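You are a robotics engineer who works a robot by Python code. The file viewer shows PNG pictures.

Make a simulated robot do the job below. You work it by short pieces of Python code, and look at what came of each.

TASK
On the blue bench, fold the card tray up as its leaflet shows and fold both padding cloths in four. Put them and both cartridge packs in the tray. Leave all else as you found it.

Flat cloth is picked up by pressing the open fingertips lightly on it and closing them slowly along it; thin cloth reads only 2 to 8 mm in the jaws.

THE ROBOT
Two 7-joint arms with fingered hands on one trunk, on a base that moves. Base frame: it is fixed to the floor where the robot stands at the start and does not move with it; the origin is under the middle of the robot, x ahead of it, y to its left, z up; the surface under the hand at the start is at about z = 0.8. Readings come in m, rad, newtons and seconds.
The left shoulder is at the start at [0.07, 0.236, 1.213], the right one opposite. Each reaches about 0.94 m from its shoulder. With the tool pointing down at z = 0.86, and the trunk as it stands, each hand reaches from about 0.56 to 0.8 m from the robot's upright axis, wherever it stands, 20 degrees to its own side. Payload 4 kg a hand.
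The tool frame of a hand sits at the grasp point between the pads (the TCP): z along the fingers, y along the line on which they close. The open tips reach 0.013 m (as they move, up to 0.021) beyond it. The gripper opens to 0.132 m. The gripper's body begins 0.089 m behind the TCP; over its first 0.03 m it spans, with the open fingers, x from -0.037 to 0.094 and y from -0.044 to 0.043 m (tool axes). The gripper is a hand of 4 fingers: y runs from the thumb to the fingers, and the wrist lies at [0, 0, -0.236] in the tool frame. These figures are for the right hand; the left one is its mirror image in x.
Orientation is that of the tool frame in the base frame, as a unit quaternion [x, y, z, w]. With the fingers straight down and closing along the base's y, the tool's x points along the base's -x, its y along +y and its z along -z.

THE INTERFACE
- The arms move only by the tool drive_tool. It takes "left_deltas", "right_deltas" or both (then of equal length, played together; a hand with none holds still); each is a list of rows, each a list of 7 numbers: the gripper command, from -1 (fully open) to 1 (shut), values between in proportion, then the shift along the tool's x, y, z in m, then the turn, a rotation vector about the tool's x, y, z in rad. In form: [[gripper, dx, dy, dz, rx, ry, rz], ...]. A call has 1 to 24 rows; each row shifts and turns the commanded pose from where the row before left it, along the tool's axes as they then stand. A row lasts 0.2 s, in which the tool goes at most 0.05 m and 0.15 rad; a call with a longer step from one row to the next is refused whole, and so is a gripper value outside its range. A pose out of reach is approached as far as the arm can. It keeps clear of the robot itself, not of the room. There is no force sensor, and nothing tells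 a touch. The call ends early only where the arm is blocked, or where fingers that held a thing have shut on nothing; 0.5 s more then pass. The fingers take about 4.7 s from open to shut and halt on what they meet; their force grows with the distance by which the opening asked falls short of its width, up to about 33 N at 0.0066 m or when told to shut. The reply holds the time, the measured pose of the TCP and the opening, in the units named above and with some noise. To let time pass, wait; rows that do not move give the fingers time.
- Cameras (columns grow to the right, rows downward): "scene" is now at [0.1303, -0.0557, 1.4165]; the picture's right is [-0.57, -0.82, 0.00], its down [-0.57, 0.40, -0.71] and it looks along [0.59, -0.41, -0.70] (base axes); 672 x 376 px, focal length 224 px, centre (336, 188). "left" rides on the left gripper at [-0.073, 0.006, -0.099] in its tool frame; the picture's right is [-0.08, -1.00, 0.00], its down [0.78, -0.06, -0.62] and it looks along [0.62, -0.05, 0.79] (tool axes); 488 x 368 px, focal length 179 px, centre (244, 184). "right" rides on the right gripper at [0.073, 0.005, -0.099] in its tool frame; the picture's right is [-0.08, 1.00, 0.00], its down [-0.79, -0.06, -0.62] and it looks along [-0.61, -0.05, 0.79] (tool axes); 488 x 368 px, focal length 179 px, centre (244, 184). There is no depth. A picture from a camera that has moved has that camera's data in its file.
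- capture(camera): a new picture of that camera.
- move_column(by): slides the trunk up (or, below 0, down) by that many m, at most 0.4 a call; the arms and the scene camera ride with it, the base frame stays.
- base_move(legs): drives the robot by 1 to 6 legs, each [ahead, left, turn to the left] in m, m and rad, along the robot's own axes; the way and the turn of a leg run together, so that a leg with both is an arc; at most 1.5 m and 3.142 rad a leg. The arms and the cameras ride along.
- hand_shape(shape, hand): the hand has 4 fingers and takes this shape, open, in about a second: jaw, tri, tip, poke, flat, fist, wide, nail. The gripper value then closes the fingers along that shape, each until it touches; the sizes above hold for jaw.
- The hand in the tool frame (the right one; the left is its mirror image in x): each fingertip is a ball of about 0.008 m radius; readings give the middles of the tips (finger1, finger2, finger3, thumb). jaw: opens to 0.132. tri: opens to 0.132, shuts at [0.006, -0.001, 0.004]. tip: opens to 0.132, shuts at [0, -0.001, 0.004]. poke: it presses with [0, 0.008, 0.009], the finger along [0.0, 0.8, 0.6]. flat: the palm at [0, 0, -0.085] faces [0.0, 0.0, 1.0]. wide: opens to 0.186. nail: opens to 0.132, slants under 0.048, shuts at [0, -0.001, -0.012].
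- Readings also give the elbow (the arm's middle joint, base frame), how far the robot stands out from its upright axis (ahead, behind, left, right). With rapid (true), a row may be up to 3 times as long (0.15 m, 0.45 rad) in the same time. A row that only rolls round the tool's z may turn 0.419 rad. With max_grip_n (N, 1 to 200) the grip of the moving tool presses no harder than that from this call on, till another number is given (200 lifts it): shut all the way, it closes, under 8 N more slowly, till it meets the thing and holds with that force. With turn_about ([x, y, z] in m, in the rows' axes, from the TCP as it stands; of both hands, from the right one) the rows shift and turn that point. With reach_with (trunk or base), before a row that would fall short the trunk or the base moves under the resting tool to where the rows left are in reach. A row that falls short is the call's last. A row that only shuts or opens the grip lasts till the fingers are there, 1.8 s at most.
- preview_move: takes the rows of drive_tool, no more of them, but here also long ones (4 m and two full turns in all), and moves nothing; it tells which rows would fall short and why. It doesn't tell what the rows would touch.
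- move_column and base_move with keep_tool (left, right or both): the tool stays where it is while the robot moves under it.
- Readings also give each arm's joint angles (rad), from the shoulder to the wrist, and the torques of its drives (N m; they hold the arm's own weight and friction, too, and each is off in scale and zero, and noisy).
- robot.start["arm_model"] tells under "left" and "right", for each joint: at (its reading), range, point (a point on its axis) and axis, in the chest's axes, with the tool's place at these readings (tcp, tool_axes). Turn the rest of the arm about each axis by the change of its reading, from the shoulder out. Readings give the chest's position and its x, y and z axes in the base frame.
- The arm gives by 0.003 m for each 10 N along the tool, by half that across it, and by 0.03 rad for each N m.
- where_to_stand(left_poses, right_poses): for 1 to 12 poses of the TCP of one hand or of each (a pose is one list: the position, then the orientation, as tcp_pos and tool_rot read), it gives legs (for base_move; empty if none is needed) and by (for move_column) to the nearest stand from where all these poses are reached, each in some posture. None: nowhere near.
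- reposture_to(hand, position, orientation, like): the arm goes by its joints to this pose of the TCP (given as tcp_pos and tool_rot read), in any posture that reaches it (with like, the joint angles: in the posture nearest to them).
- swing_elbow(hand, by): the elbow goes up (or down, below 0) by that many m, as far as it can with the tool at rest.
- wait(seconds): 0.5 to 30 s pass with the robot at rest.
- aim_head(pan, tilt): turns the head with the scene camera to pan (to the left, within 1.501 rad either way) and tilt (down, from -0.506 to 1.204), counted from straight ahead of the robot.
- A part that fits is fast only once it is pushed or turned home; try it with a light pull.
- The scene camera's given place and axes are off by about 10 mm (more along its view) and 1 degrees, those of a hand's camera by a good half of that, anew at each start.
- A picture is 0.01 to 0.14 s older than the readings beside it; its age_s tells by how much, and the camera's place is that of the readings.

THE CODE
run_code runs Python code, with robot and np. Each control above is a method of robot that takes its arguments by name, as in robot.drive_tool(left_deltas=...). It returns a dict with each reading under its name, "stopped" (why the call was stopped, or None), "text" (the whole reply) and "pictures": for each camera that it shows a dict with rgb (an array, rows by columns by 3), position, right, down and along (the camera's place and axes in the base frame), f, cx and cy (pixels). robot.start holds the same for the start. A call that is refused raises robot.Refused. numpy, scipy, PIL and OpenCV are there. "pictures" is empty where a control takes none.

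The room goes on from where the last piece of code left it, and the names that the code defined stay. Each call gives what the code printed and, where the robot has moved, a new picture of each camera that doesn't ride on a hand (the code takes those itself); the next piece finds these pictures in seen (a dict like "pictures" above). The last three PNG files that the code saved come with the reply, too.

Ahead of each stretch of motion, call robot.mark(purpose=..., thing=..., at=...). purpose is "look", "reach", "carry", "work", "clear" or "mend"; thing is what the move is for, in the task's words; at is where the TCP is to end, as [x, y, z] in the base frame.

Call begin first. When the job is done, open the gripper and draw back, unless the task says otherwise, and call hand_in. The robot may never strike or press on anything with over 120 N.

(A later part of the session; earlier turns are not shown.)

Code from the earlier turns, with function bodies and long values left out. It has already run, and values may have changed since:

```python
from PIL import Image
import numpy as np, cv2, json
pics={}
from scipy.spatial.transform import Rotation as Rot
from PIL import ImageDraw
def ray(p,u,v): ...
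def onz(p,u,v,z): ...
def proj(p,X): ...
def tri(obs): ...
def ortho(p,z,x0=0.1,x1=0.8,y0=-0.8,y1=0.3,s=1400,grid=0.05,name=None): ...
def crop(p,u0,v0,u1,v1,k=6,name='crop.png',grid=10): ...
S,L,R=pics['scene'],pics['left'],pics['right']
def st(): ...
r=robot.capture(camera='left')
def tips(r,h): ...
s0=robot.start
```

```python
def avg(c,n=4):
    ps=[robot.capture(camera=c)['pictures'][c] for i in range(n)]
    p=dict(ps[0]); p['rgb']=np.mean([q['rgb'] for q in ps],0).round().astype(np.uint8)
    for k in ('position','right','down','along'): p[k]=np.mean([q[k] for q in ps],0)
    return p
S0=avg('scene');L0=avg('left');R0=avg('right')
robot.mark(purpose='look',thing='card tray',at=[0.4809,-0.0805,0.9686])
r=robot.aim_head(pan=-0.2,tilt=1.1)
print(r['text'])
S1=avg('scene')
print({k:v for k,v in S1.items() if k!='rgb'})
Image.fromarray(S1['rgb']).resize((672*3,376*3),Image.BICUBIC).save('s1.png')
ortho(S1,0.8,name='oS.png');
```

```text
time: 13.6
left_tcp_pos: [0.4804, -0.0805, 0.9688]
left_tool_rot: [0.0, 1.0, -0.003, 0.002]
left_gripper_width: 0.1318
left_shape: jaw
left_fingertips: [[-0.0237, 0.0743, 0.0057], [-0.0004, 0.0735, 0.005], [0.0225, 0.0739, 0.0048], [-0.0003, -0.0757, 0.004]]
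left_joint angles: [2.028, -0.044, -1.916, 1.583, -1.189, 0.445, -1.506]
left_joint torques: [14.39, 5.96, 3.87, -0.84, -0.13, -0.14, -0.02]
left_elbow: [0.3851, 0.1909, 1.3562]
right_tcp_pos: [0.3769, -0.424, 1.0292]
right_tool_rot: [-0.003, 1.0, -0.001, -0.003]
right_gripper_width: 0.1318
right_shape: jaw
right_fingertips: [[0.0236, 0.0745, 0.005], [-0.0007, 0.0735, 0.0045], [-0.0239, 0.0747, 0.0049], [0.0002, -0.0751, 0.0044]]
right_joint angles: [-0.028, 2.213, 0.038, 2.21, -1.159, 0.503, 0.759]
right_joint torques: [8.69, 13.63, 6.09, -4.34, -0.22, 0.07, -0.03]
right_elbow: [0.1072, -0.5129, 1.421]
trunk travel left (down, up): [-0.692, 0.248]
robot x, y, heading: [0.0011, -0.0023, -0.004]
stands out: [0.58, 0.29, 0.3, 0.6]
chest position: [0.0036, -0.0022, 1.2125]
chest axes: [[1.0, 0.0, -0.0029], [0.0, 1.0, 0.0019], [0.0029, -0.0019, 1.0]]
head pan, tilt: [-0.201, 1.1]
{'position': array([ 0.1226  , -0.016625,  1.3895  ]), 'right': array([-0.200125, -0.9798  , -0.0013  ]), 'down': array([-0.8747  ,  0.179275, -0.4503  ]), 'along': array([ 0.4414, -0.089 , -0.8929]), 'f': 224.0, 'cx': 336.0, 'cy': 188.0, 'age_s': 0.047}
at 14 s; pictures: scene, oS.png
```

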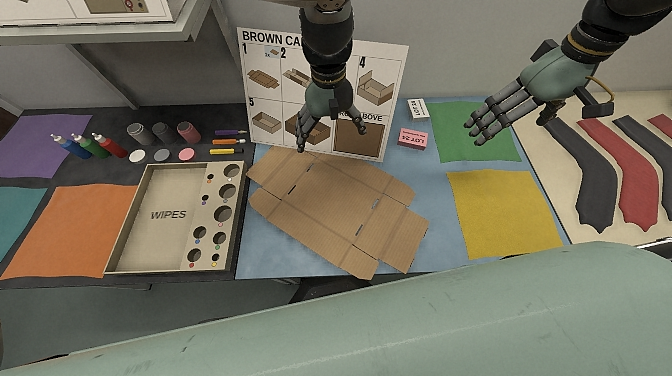

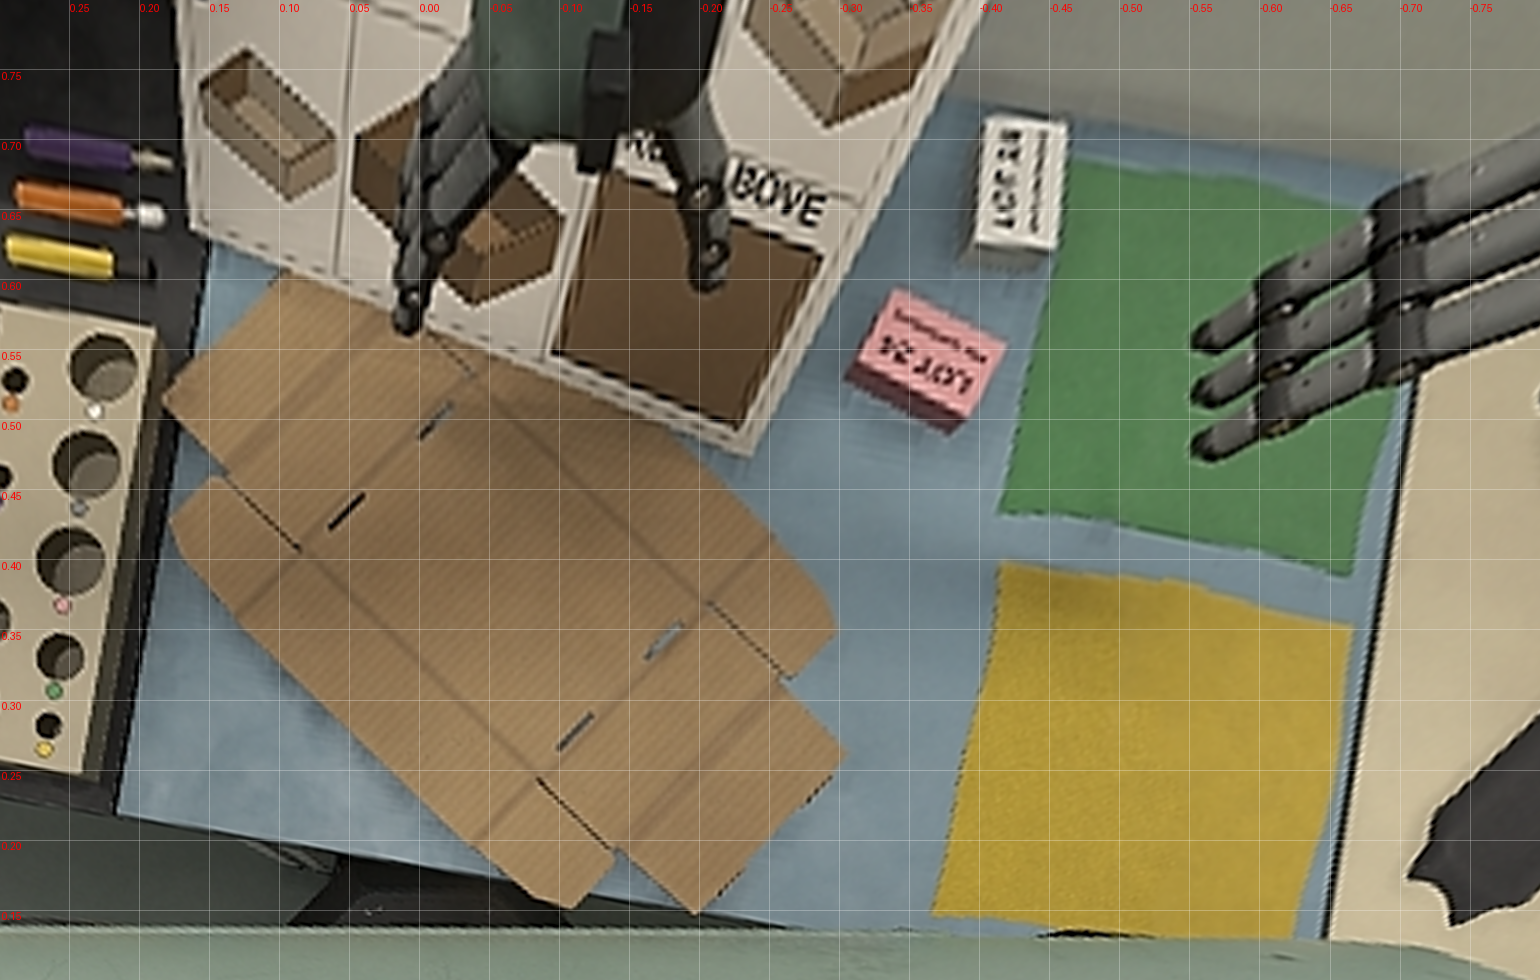

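```python
L1=avg('left',1);R1=avg('right',1)
def side(ims,name,k=2):
    a=np.concatenate(ims,1);Image.fromarray(a).resize((a.shape[1]*k,a.shape[0]*k),Image.BICUBIC).save(name)
side([L['rgb'],L1['rgb']],'a.png')
side([R['rgb'],R1['rgb']],'b.png')
S0b=robot.start['pictures']['scene']
a=np.concatenate([S0b['rgb'][120:,100:450],S['rgb'][120:,100:450],S0['rgb'][120:,100:450]],1)
Image.fromarray(a).resize((a.shape[1]*2,a.shape[0]*2),Image.BICUBIC).save('c.png')
```

```text
at 16 s; pictures: a.png, b.png
```

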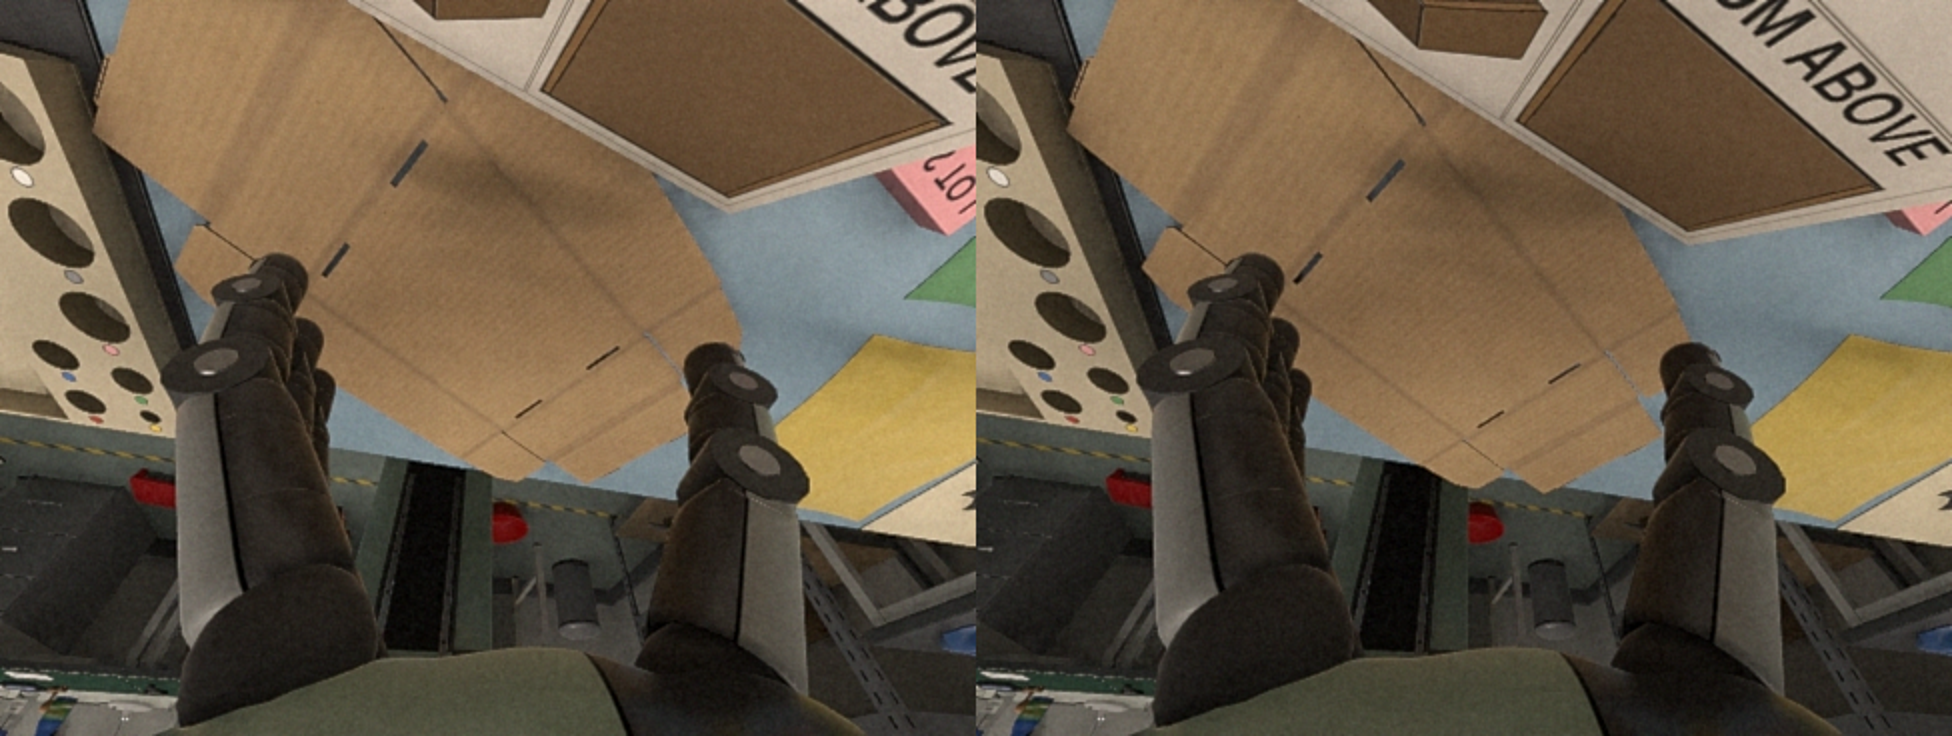

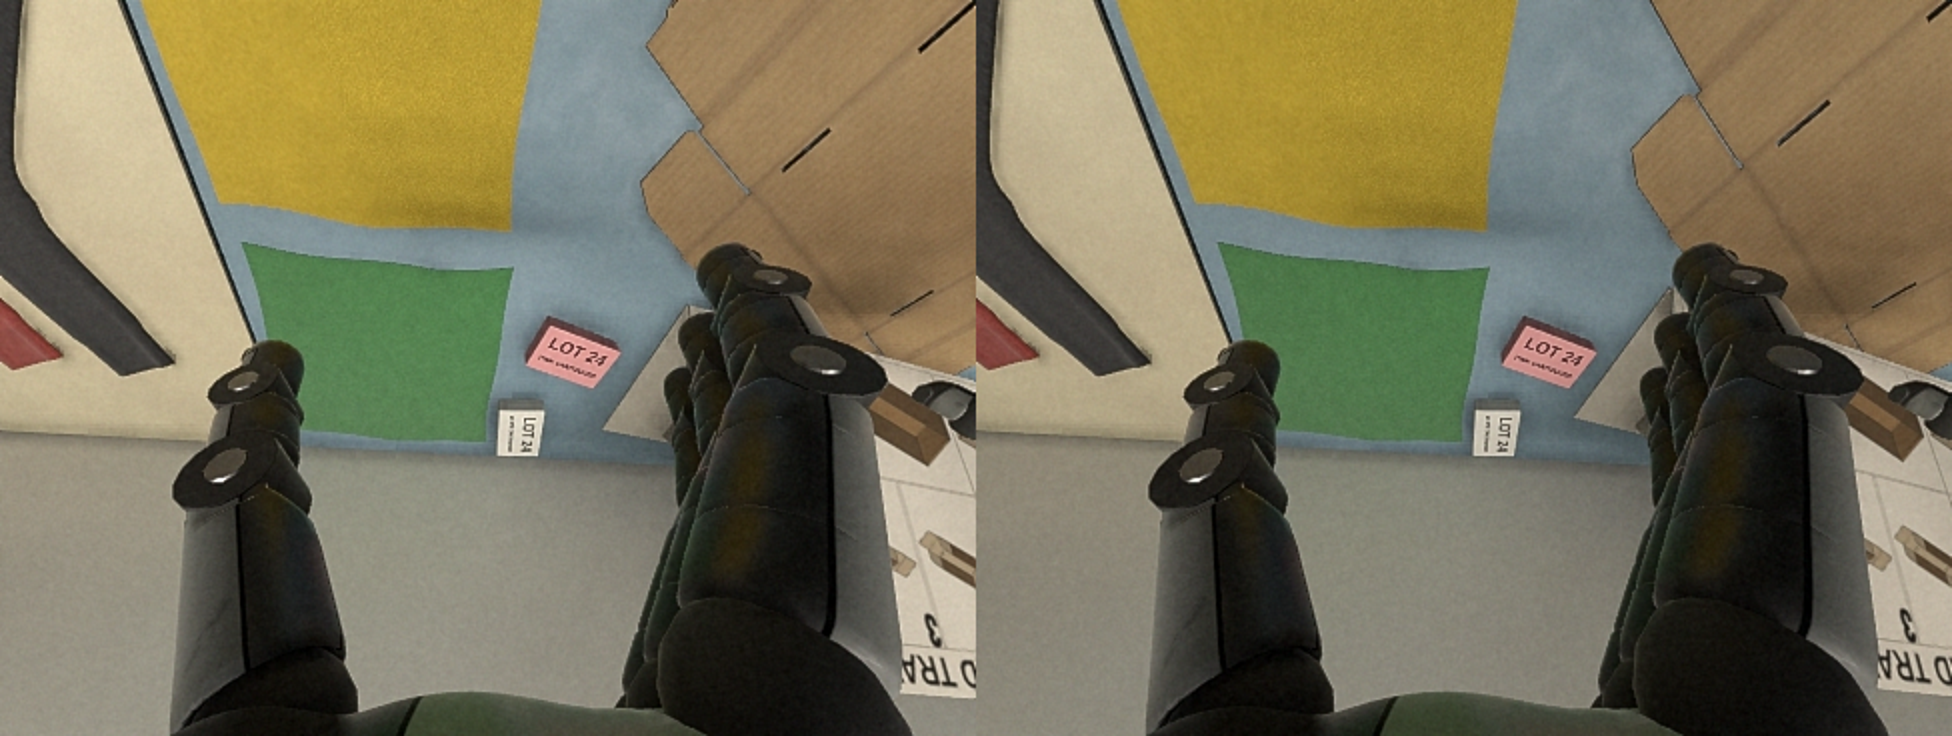

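View /workdir/runs/start0/c.png

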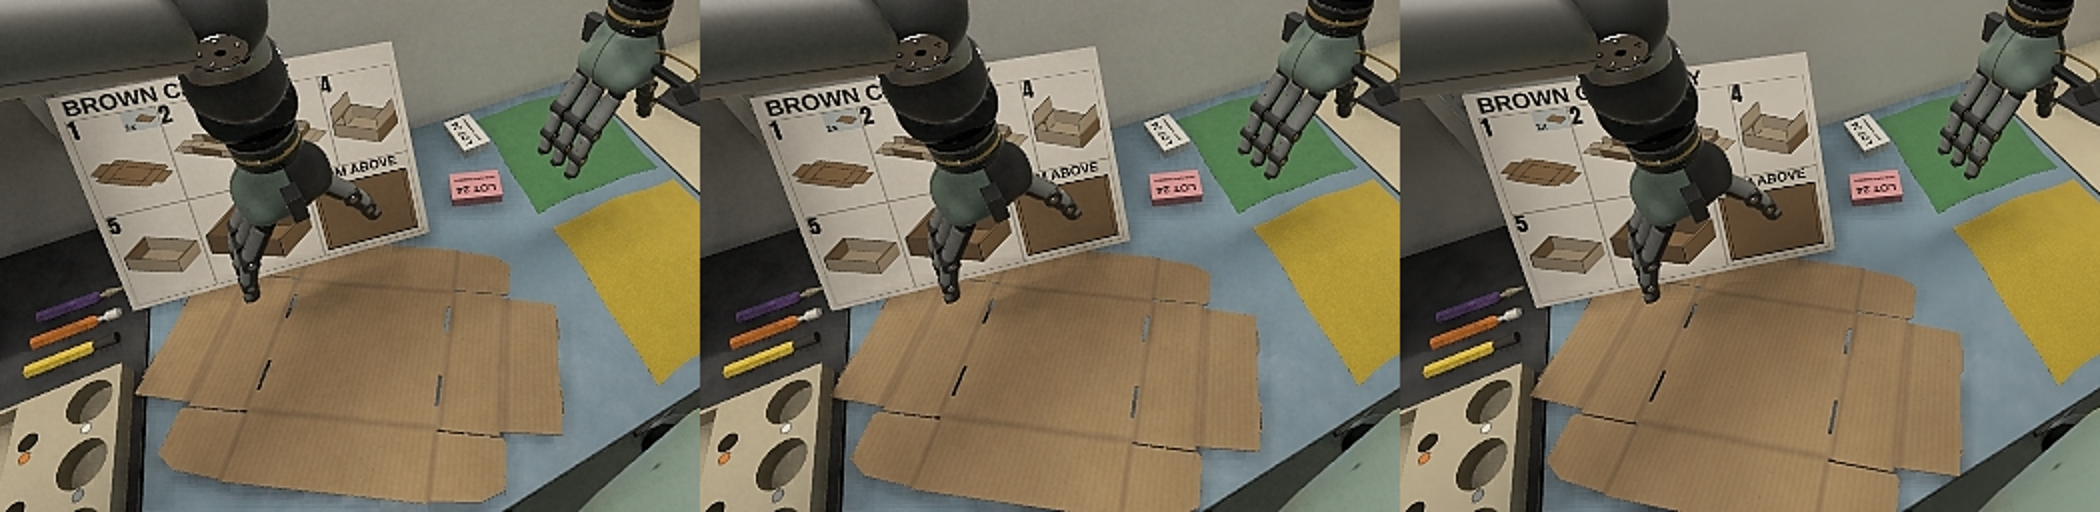

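```python
ortho(S0b,0.8,x0=0.1,x1=0.75,y0=-0.45,y1=0.25,s=1500,name='o1.png')
ortho(S0,0.8,x0=0.1,x1=0.75,y0=-0.45,y1=0.25,s=1500,name='o2.png')
crop(S1,225,15,445,290,k=5,name='c1.png');
```

```text
at 16 s; pictures: o1.png, o2.png, c1.png
```

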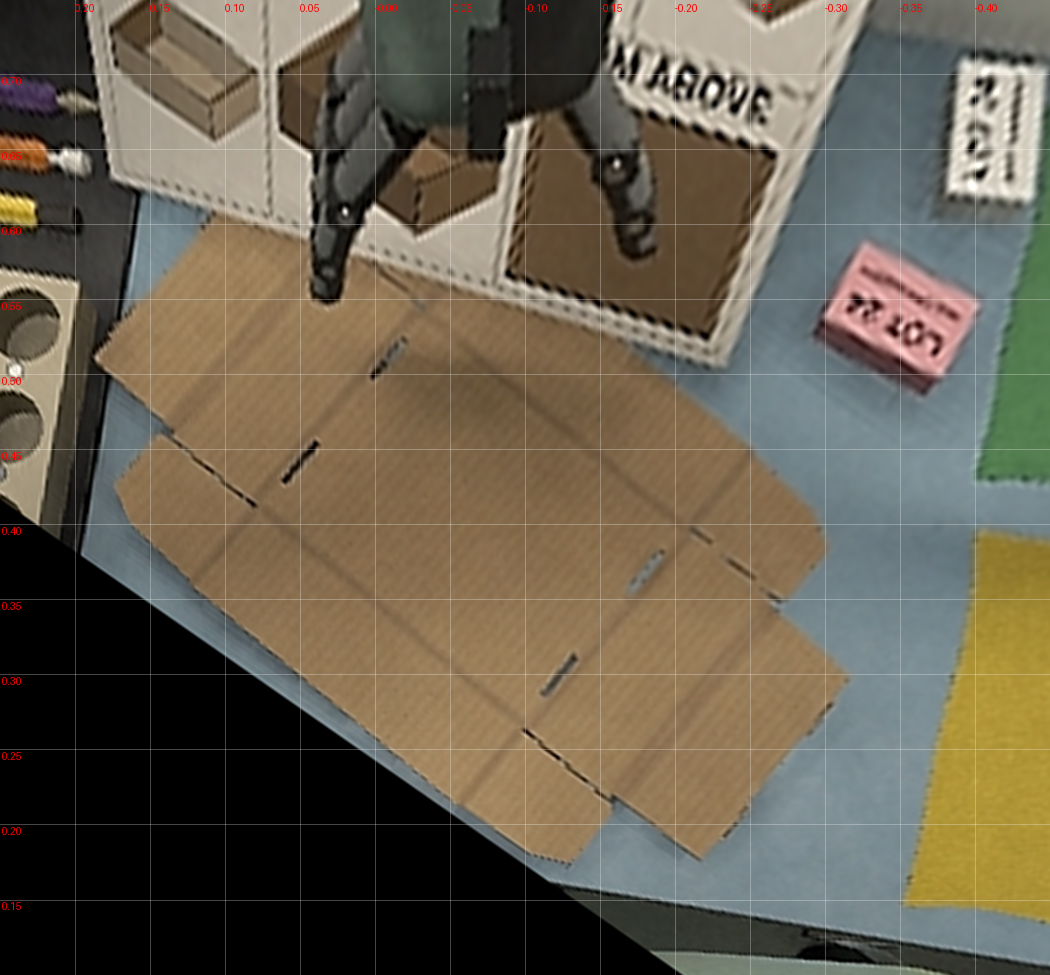

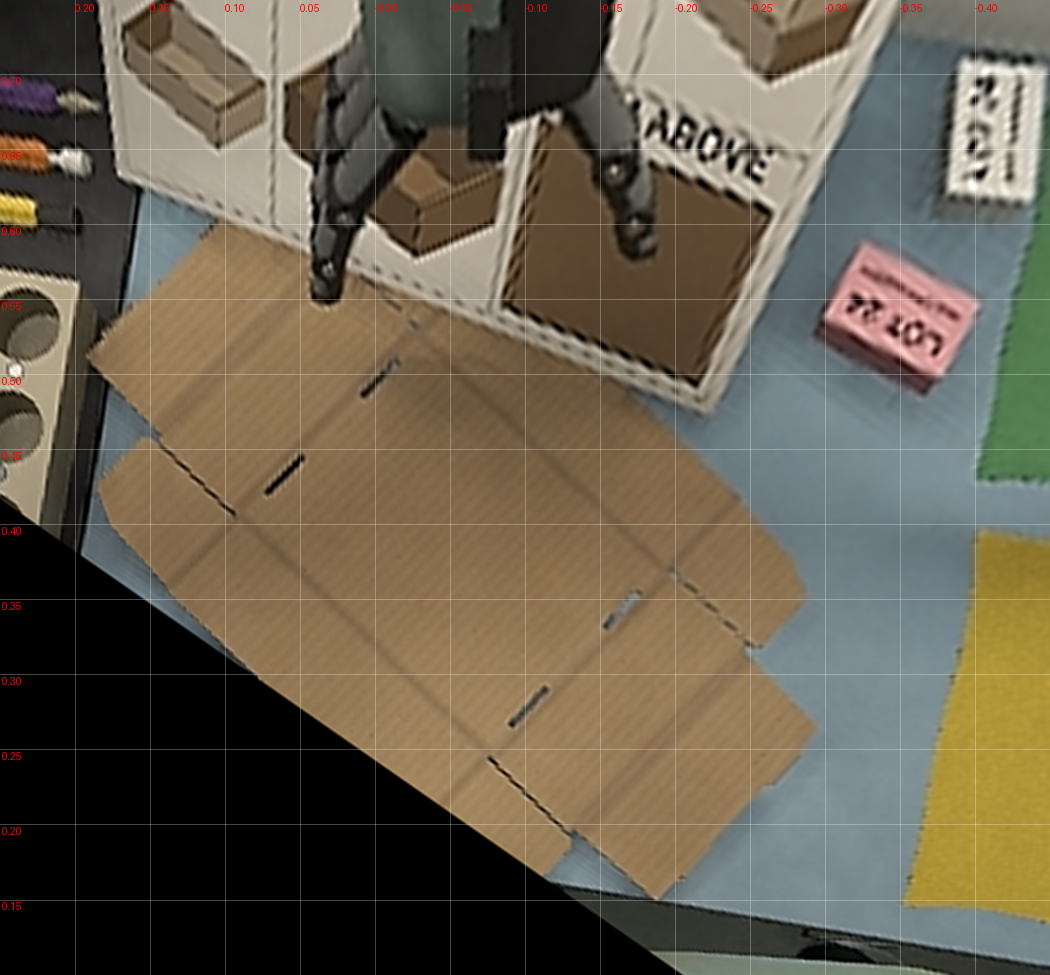

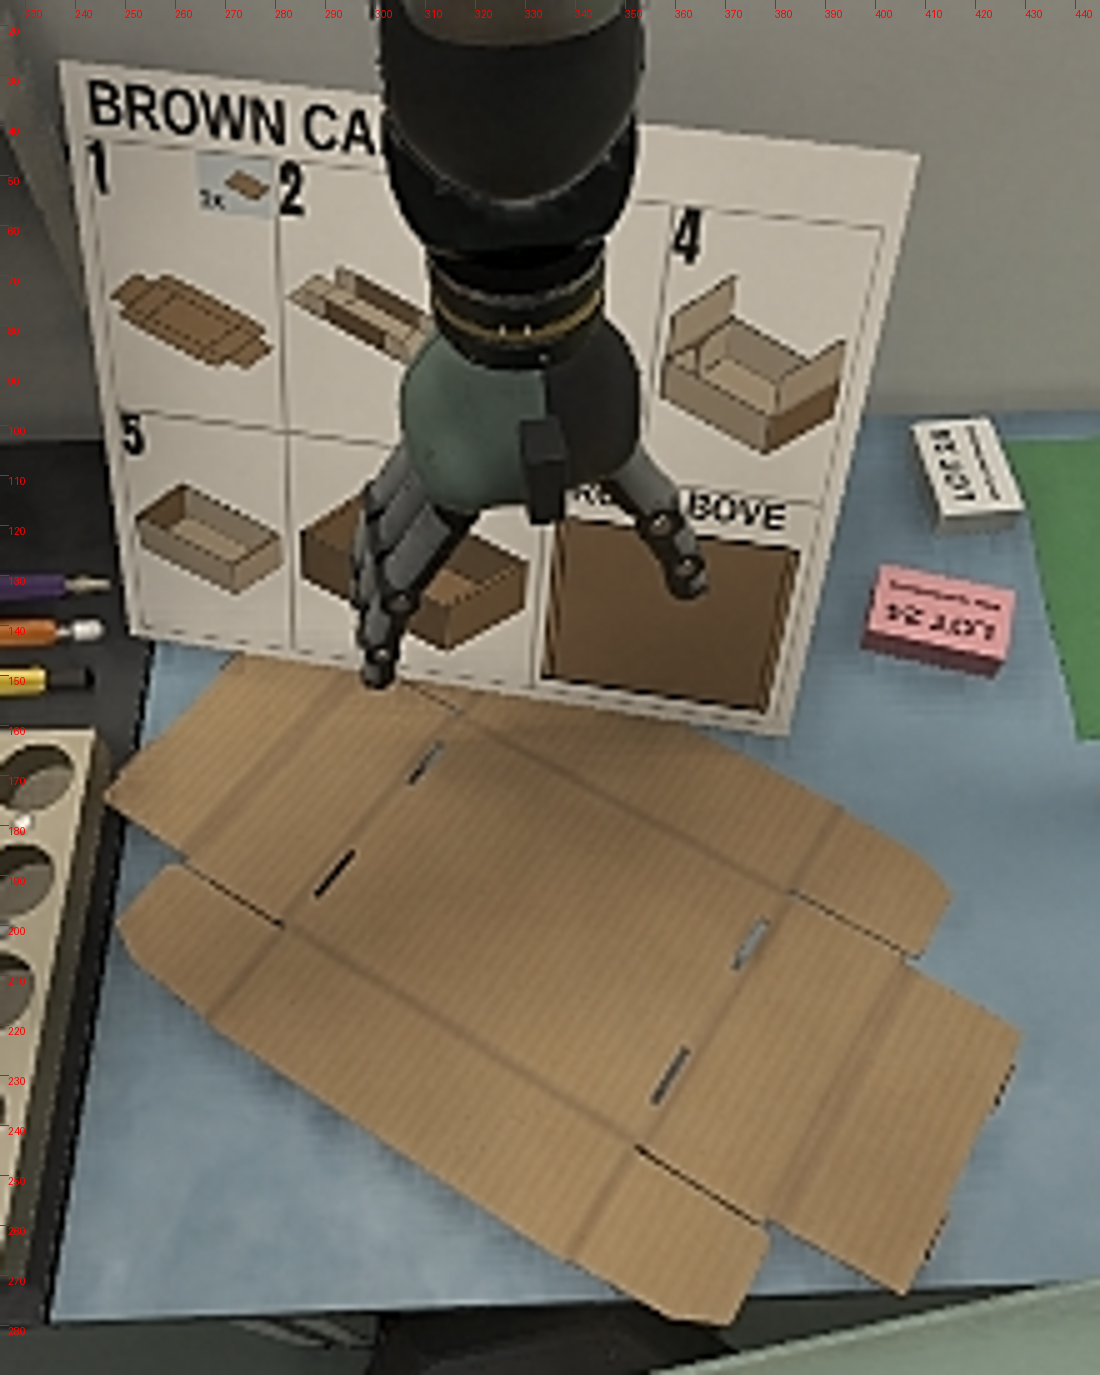

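```python
def blend(a,b):
    g=lambda x:cv2.cvtColor(x,cv2.COLOR_RGB2GRAY)
    return np.stack([g(a),g(b),g(b)],-1)
side([blend(L0['rgb'],L1['rgb']),blend(R0['rgb'],R1['rgb'])],'a.png')
```

```text
at 16 s; pictures: a.png
```

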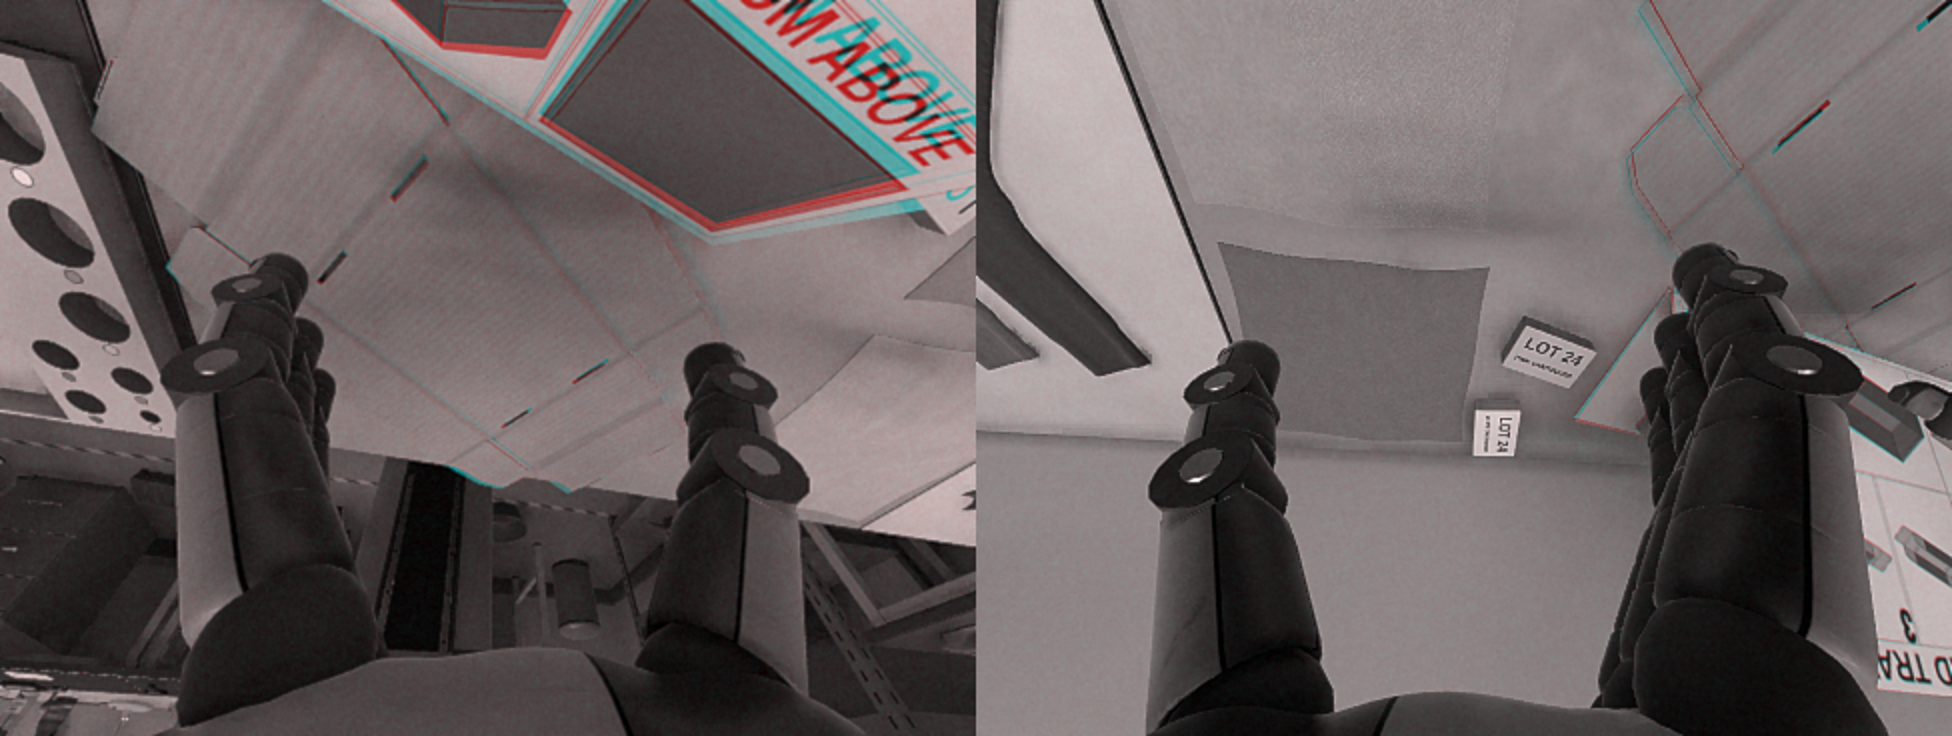

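```python
crop(S1,380,80,580,270,k=7,name='c1.png');crop(S1,180,130,340,290,k=8,name='c2.png');crop(S0,300,160,520,330,k=7,name='c3.png');
```

```text
at 16 s; pictures: c1.png, c2.png, c3.png
```

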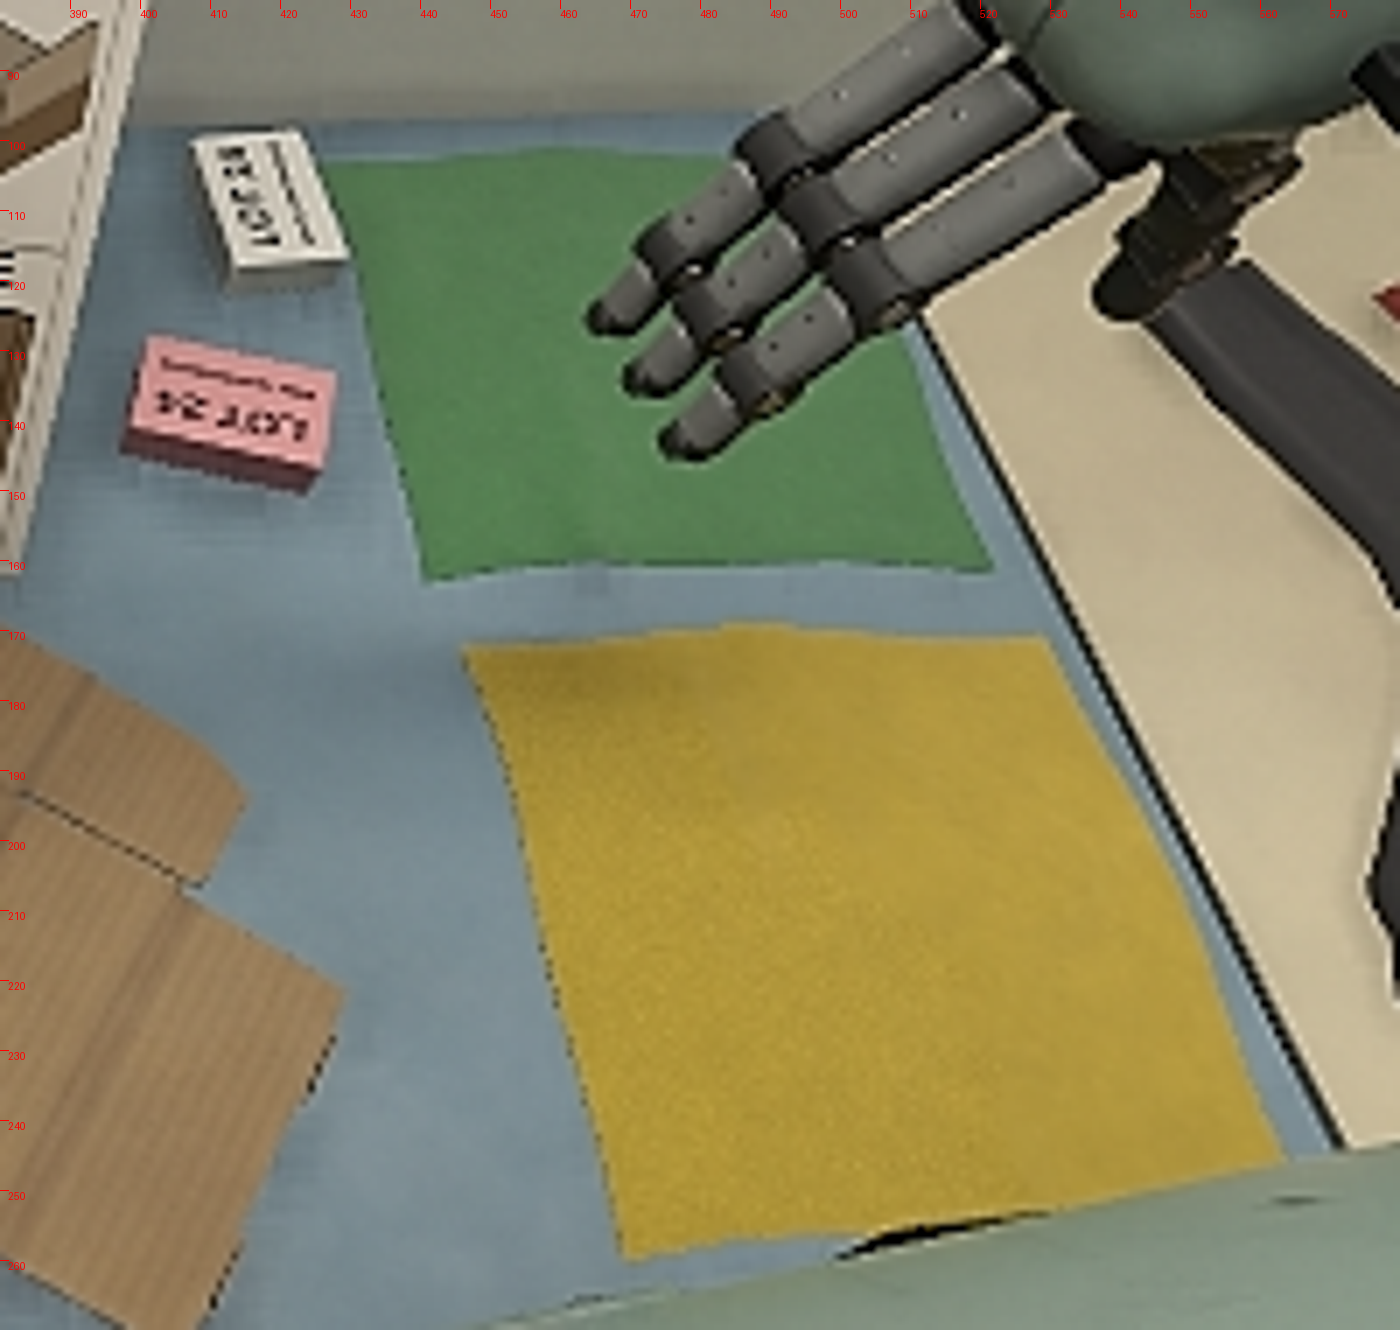

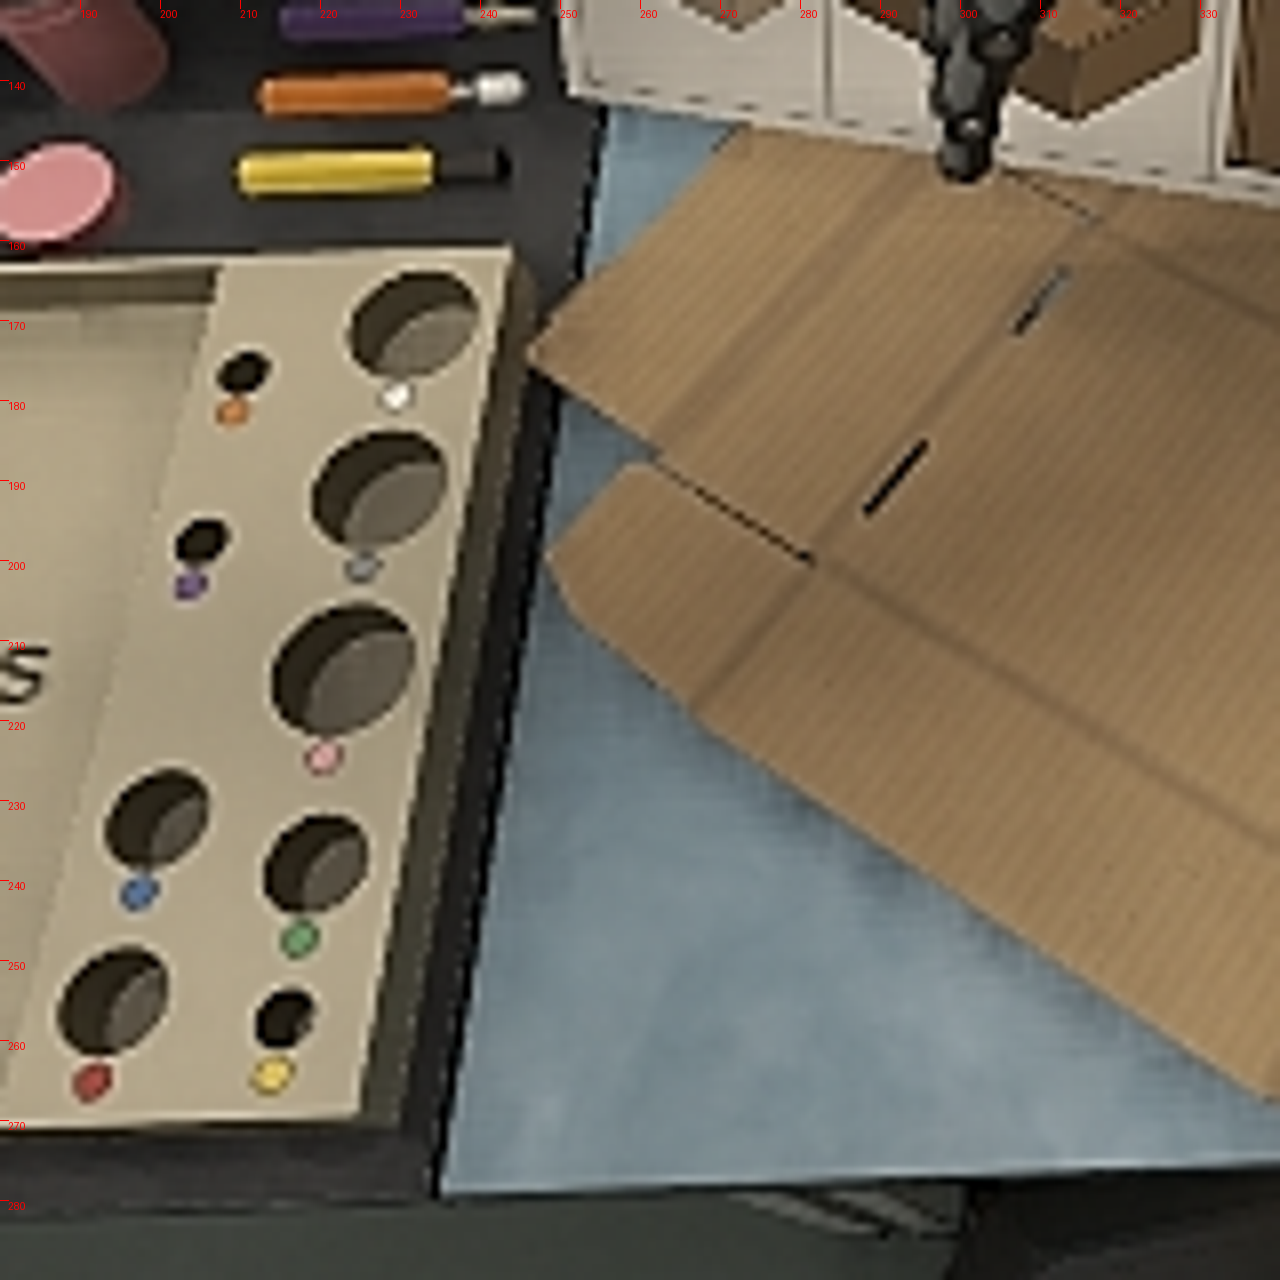

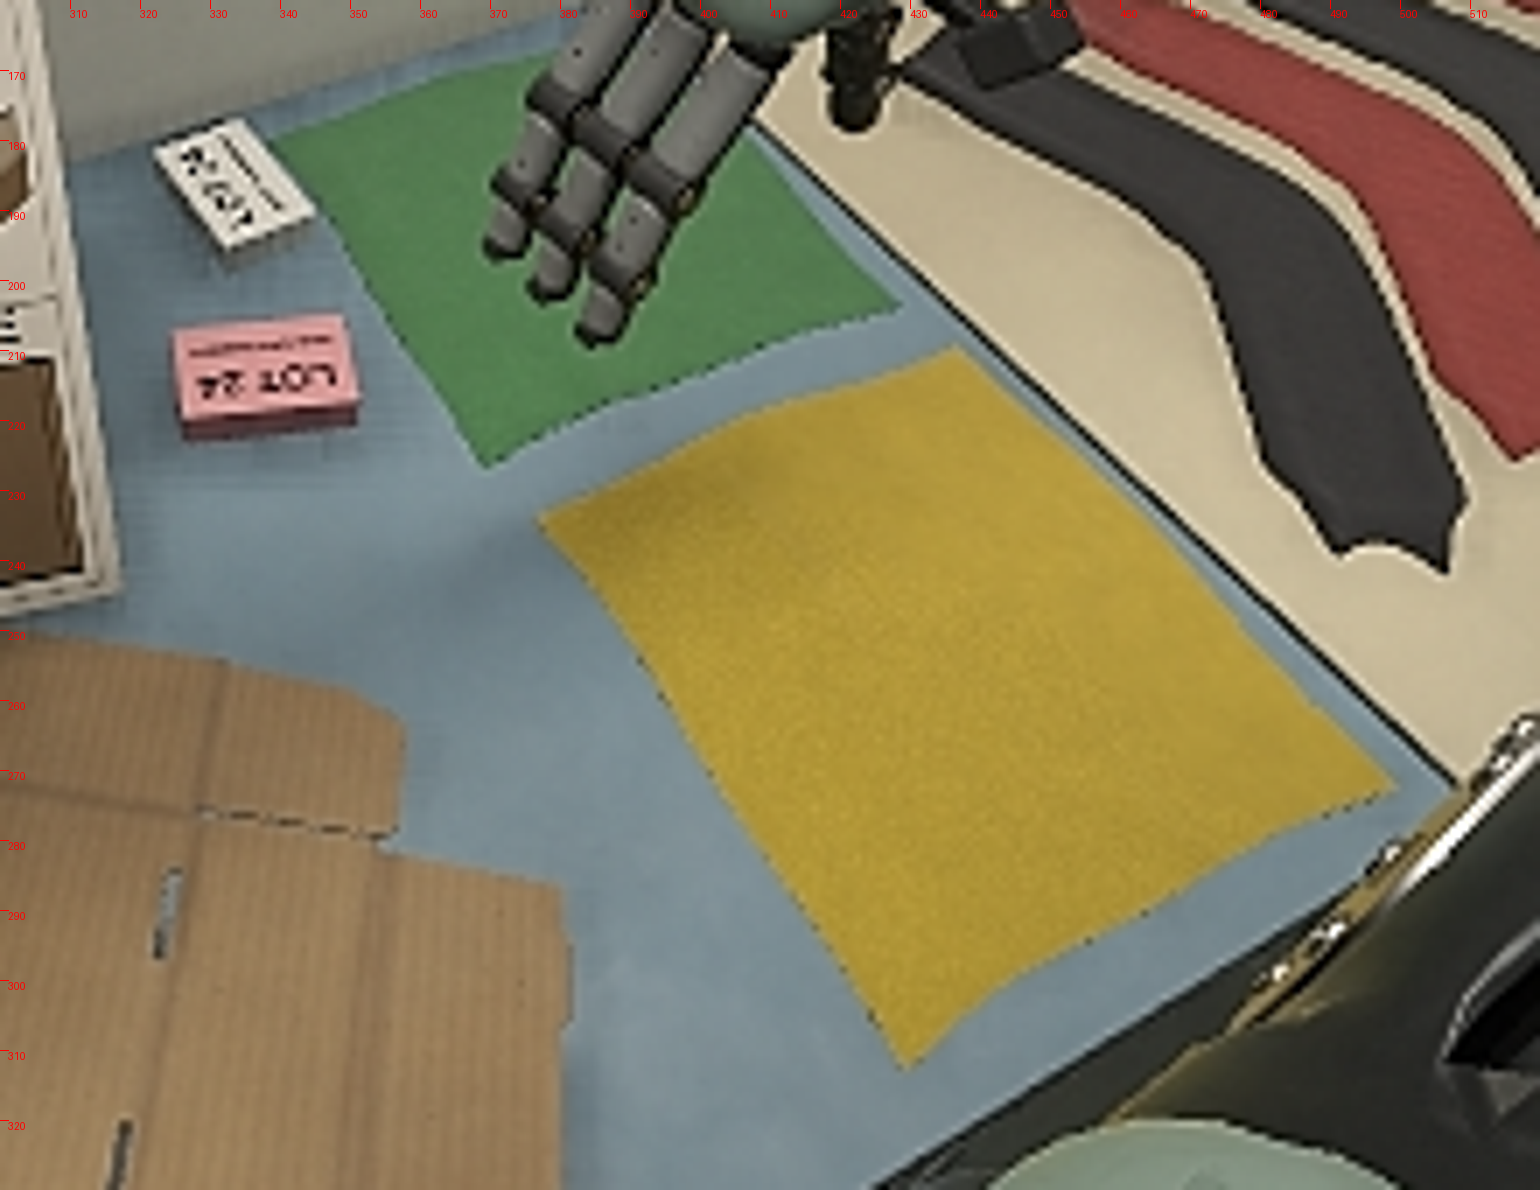

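```python
from scipy.optimize import least_squares
def c_(u0,v0,k): return lambda x,y:(u0+x/k,v0+y/k)
a=c_(380,80,7);b=c_(180,130,8);c=c_(300,160,7);t3=c_(0,0,3)
obs={ 'yFL':[('S1',a(462,648)),('S0',c(537,518)),('L',t3(1311,503)),('R',t3(768,347))],
'gNL':[('S1',a(424,582)),('S0',c(486,468)),('L',t3(1356,447)),('R',t3(769,401))],
'yFR':[('S1',a(1046,636)),('S0',c(954,346)),('R',t3(329,304))],
'gNR':[('S1',a(995,572)),('S0',c(903,305)),('R',t3(363,364))],
'yNL':[('S1',a(622,1262)),('S0',c(906,1072))],
'yNR':[('S0',c(1398,787)),('L',t3(1292,781))],
'p1':[('S1',a(147,337)),('S0',c(172,329)),('R',t3(891,582))],
'p2':[('S1',a(337,373)),('S0',c(342,315)),('R',t3(788,545))],
'p3':[('S1',a(322,466)),('S0',c(359,398)),('R',t3(822,486))],
'p4':[('S1',a(125,427)),('S0',c(182,419)),('R',t3(930,528))],
'w1':[('S1',a(190,135)),('S0',c(152,148)),('R',t3(808,685))],
'w2':[('S1',a(299,130)),('S0',c(241,118)),('R',t3(745,684))],
'w3':[('S1',a(350,258)),('S0',c(317,213)),('R',t3(748,615))],
'w4':[('S1',a(229,265)),('S0',c(226,251)),('R',t3(817,615))],
'dW':[('S1',b(396,397)),('S0',t3(429,1002)),('L',t3(33,265))],
'dG':[('S1',b(362,567)),('S0',t3(417,1102)),('L',t3(109,415))],
'dP':[('S1',b(323,757)),('L',t3(166,524))],
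'dGr':[('S1',b(299,939)),('L',t3(211,600))],
'dY':[('S1',b(272,1075)),('L',t3(233,642))],
'dB':[('S1',b(139,892)),('L',t3(103,565))],
'dR':[('S1',b(92,1082)),('L',t3(145,630))],
}
views={'S0':(S0,'scene'),'S1':(S1,'scene'),'L':(L0,'left'),'R':(R0,'right')}
tl=tips(s0,'left');tr=tips(s0,'right')
known=[('L',tl[0],t3(417,423)),('L',tl[1],t3(447,515)),('L',tl[2],t3(469,587)),('L',tl[3],t3(1064,551)),
('R',tr[0],t3(1089,408)),('R',tr[1],t3(1055,508)),('R',tr[2],t3(1030,584)),('R',tr[3],t3(418,547))]
known2=[('S1',tr[2],a(610,315)),('S1',tr[1],a(648,375)),('S1',tr[0],a(685,438)),('S1',tr[3],a(1122,292)),
('S0',tr[2],c(506,240)),('S0',tr[1],c(550,280)),('S0',tr[0],c(600,323)),('S0',tr[3],c(854,106)),
('S1',tl[3],(225+688/5,15+578/5)),('S1',tl[0],b(965,155)),('S0',tl[3],(115+1203/7,130+673/7)),('S0',tl[0],(115+775/7,130+966/7))]
def corr(p,q):
    M=np.stack([p['right'],p['down'],p['along']],1).astype(float)
    U,_,V=np.linalg.svd(M);M=U@V
    M2=M@Rot.from_rotvec(q[3:]).as_matrix()
    o=dict(p);o['position']=np.array(p['position'])+M@q[:3];o['right'],o['down'],o['along']=M2.T
    return o
names=list(obs)
X0=np.array([tri([(views[v][0],*uv) for v,uv in obs[n]])[0] for n in names])
def res(x):
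    Q={'scene':x[:6],'left':x[6:12],'right':x[12:18]}
    V={k:corr(p,Q[cn]) for k,(p,cn) in views.items()}
    X=x[19:].reshape(-1,3);r=[]
    for i,n in enumerate(names):
        for v,uv in obs[n]: r+=list((proj(V[v],X[i])-uv)/0.5)
        if n[0] in 'yg': r.append((X[i,2]-x[18])/0.001)
    for v,P,uv in known: r+=list((proj(V[v],P)-uv)/1.5)
    for v,P,uv in known2: r+=list((proj(V[v],P)-uv)/1.5)
    r+=list(x[:6]/[.01,.01,.015,.017,.017,.017])+list(x[6:12]/[.007,.007,.009,.012,.012,.012])+list(x[12:18]/[.007,.007,.009,.012,.012,.012])
    return np.array(r)
sol=least_squares(res,np.r_[np.zeros(18),0.8,X0.ravel()],loss='soft_l1')
x=sol.x;np.set_printoptions(precision=4,suppress=True,linewidth=160)
CAL={'scene':x[:6],'left':x[6:12],'right':x[12:18]}
print(CAL,x[18],sol.cost)
for n,X in zip(names,x[19:].reshape(-1,3)):print(n,X)
print(np.round(sol.fun,1))
```

```text
{'scene': array([ 0.0036, -0.0061,  0.0144,  0.0056, -0.0068, -0.0012]), 'left': array([-0.0016, -0.0026, -0.0024, -0.0023, -0.0303,  0.0032]), 'right': array([ 0.0026, -0.0021, -0.0001, -0.019 , -0.0158,  0.0069])} 0.8035723534154637 38.016236553285296
yFL [ 0.4086 -0.4072  0.8043]
gNL [ 0.4431 -0.4073  0.8034]
yFR [ 0.3651 -0.6529  0.8036]
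gNR [ 0.3992 -0.6512  0.8035]
yNL [ 0.1611 -0.3585  0.8036]
yNR [ 0.1177 -0.6052  0.8031]
p1 [ 0.5844 -0.3224  0.8236]
p2 [ 0.545  -0.3989  0.8225]
p3 [ 0.4995 -0.3751  0.8193]
p4 [ 0.5395 -0.2985  0.8184]
w1 [ 0.7024 -0.3843  0.8254]
w2 [ 0.6975 -0.4403  0.8238]
w3 [ 0.6118 -0.432   0.8228]
w4 [ 0.6199 -0.3768  0.8195]
dW [0.4974 0.2161 0.826 ]
dG [0.4322 0.2257 0.8278]
dP [0.3668 0.2369 0.8273]
dGr [0.3091 0.2422 0.828 ]
dY [0.2699 0.2486 0.8277]
dB [0.3339 0.2917 0.828 ]
dR [0.2783 0.3005 0.8283]
[ -0.2  -0.4  -0.3  -0.   -0.3  -0.3  -0.6  -0.4   0.8   1.   -0.2   0.2   0.1  -0.2  -0.    0.3   0.4  -0.2  -0.6  -0.4   1.2  -0.2   0.   -0.1  -0.    0.
  -0.6  -0.5   0.2  -0.1  -0.3  -0.    0.1   0.   -0.1   0.   -0.   -0.2  -0.3  -0.1   0.8  -0.4   0.1  -0.4   0.1   0.7  -0.    0.1  -0.2   0.9   0.5   0.2
   0.    1.   -0.1   0.7   0.6   0.7   0.1   1.3   0.3   0.   -0.3   0.2  -0.    0.1  -0.   -0.1   0.    0.2  -0.    0.    0.2  -0.6  -0.1  -0.1   0.1  -0.6
  -0.3  -0.2   0.3  -0.3   0.1  -0.3   0.3   0.7  -0.6  -0.4  -0.    0.1   0.5   0.5   0.4   0.2  -0.3  -0.    0.4   0.   -0.    0.1  -0.1  -0.    0.1   0.
  -0.   -0.   -0.2  -0.1   0.2   0.   -0.3  -0.2   0.2   0.   -0.4  -0.3   0.2   0.   -0.3  -0.2   0.2   0.   -0.3  -0.3   0.1  -0.1   0.1  -0.1   0.9   0.5
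   0.4  -0.6  -0.6   0.    0.1  -0.4   0.4   0.4  -0.2   0.3   0.1   0.1   0.1   0.5  -0.5   0.4  -0.3   0.6   0.2   0.4   0.1   0.8  -0.4   1.    0.6  -0.3
  -0.3 -10.8   0.6  -0.9  -2.2 -12.4   0.4  -0.6   1.    0.3  -0.4  -0.1  -0.2  -0.4  -0.3  -0.2  -2.5   0.3   0.4  -0.3  -0.   -1.6  -1.3   0.6]
at 16 s; pictures: none, as the robot has not moved
```

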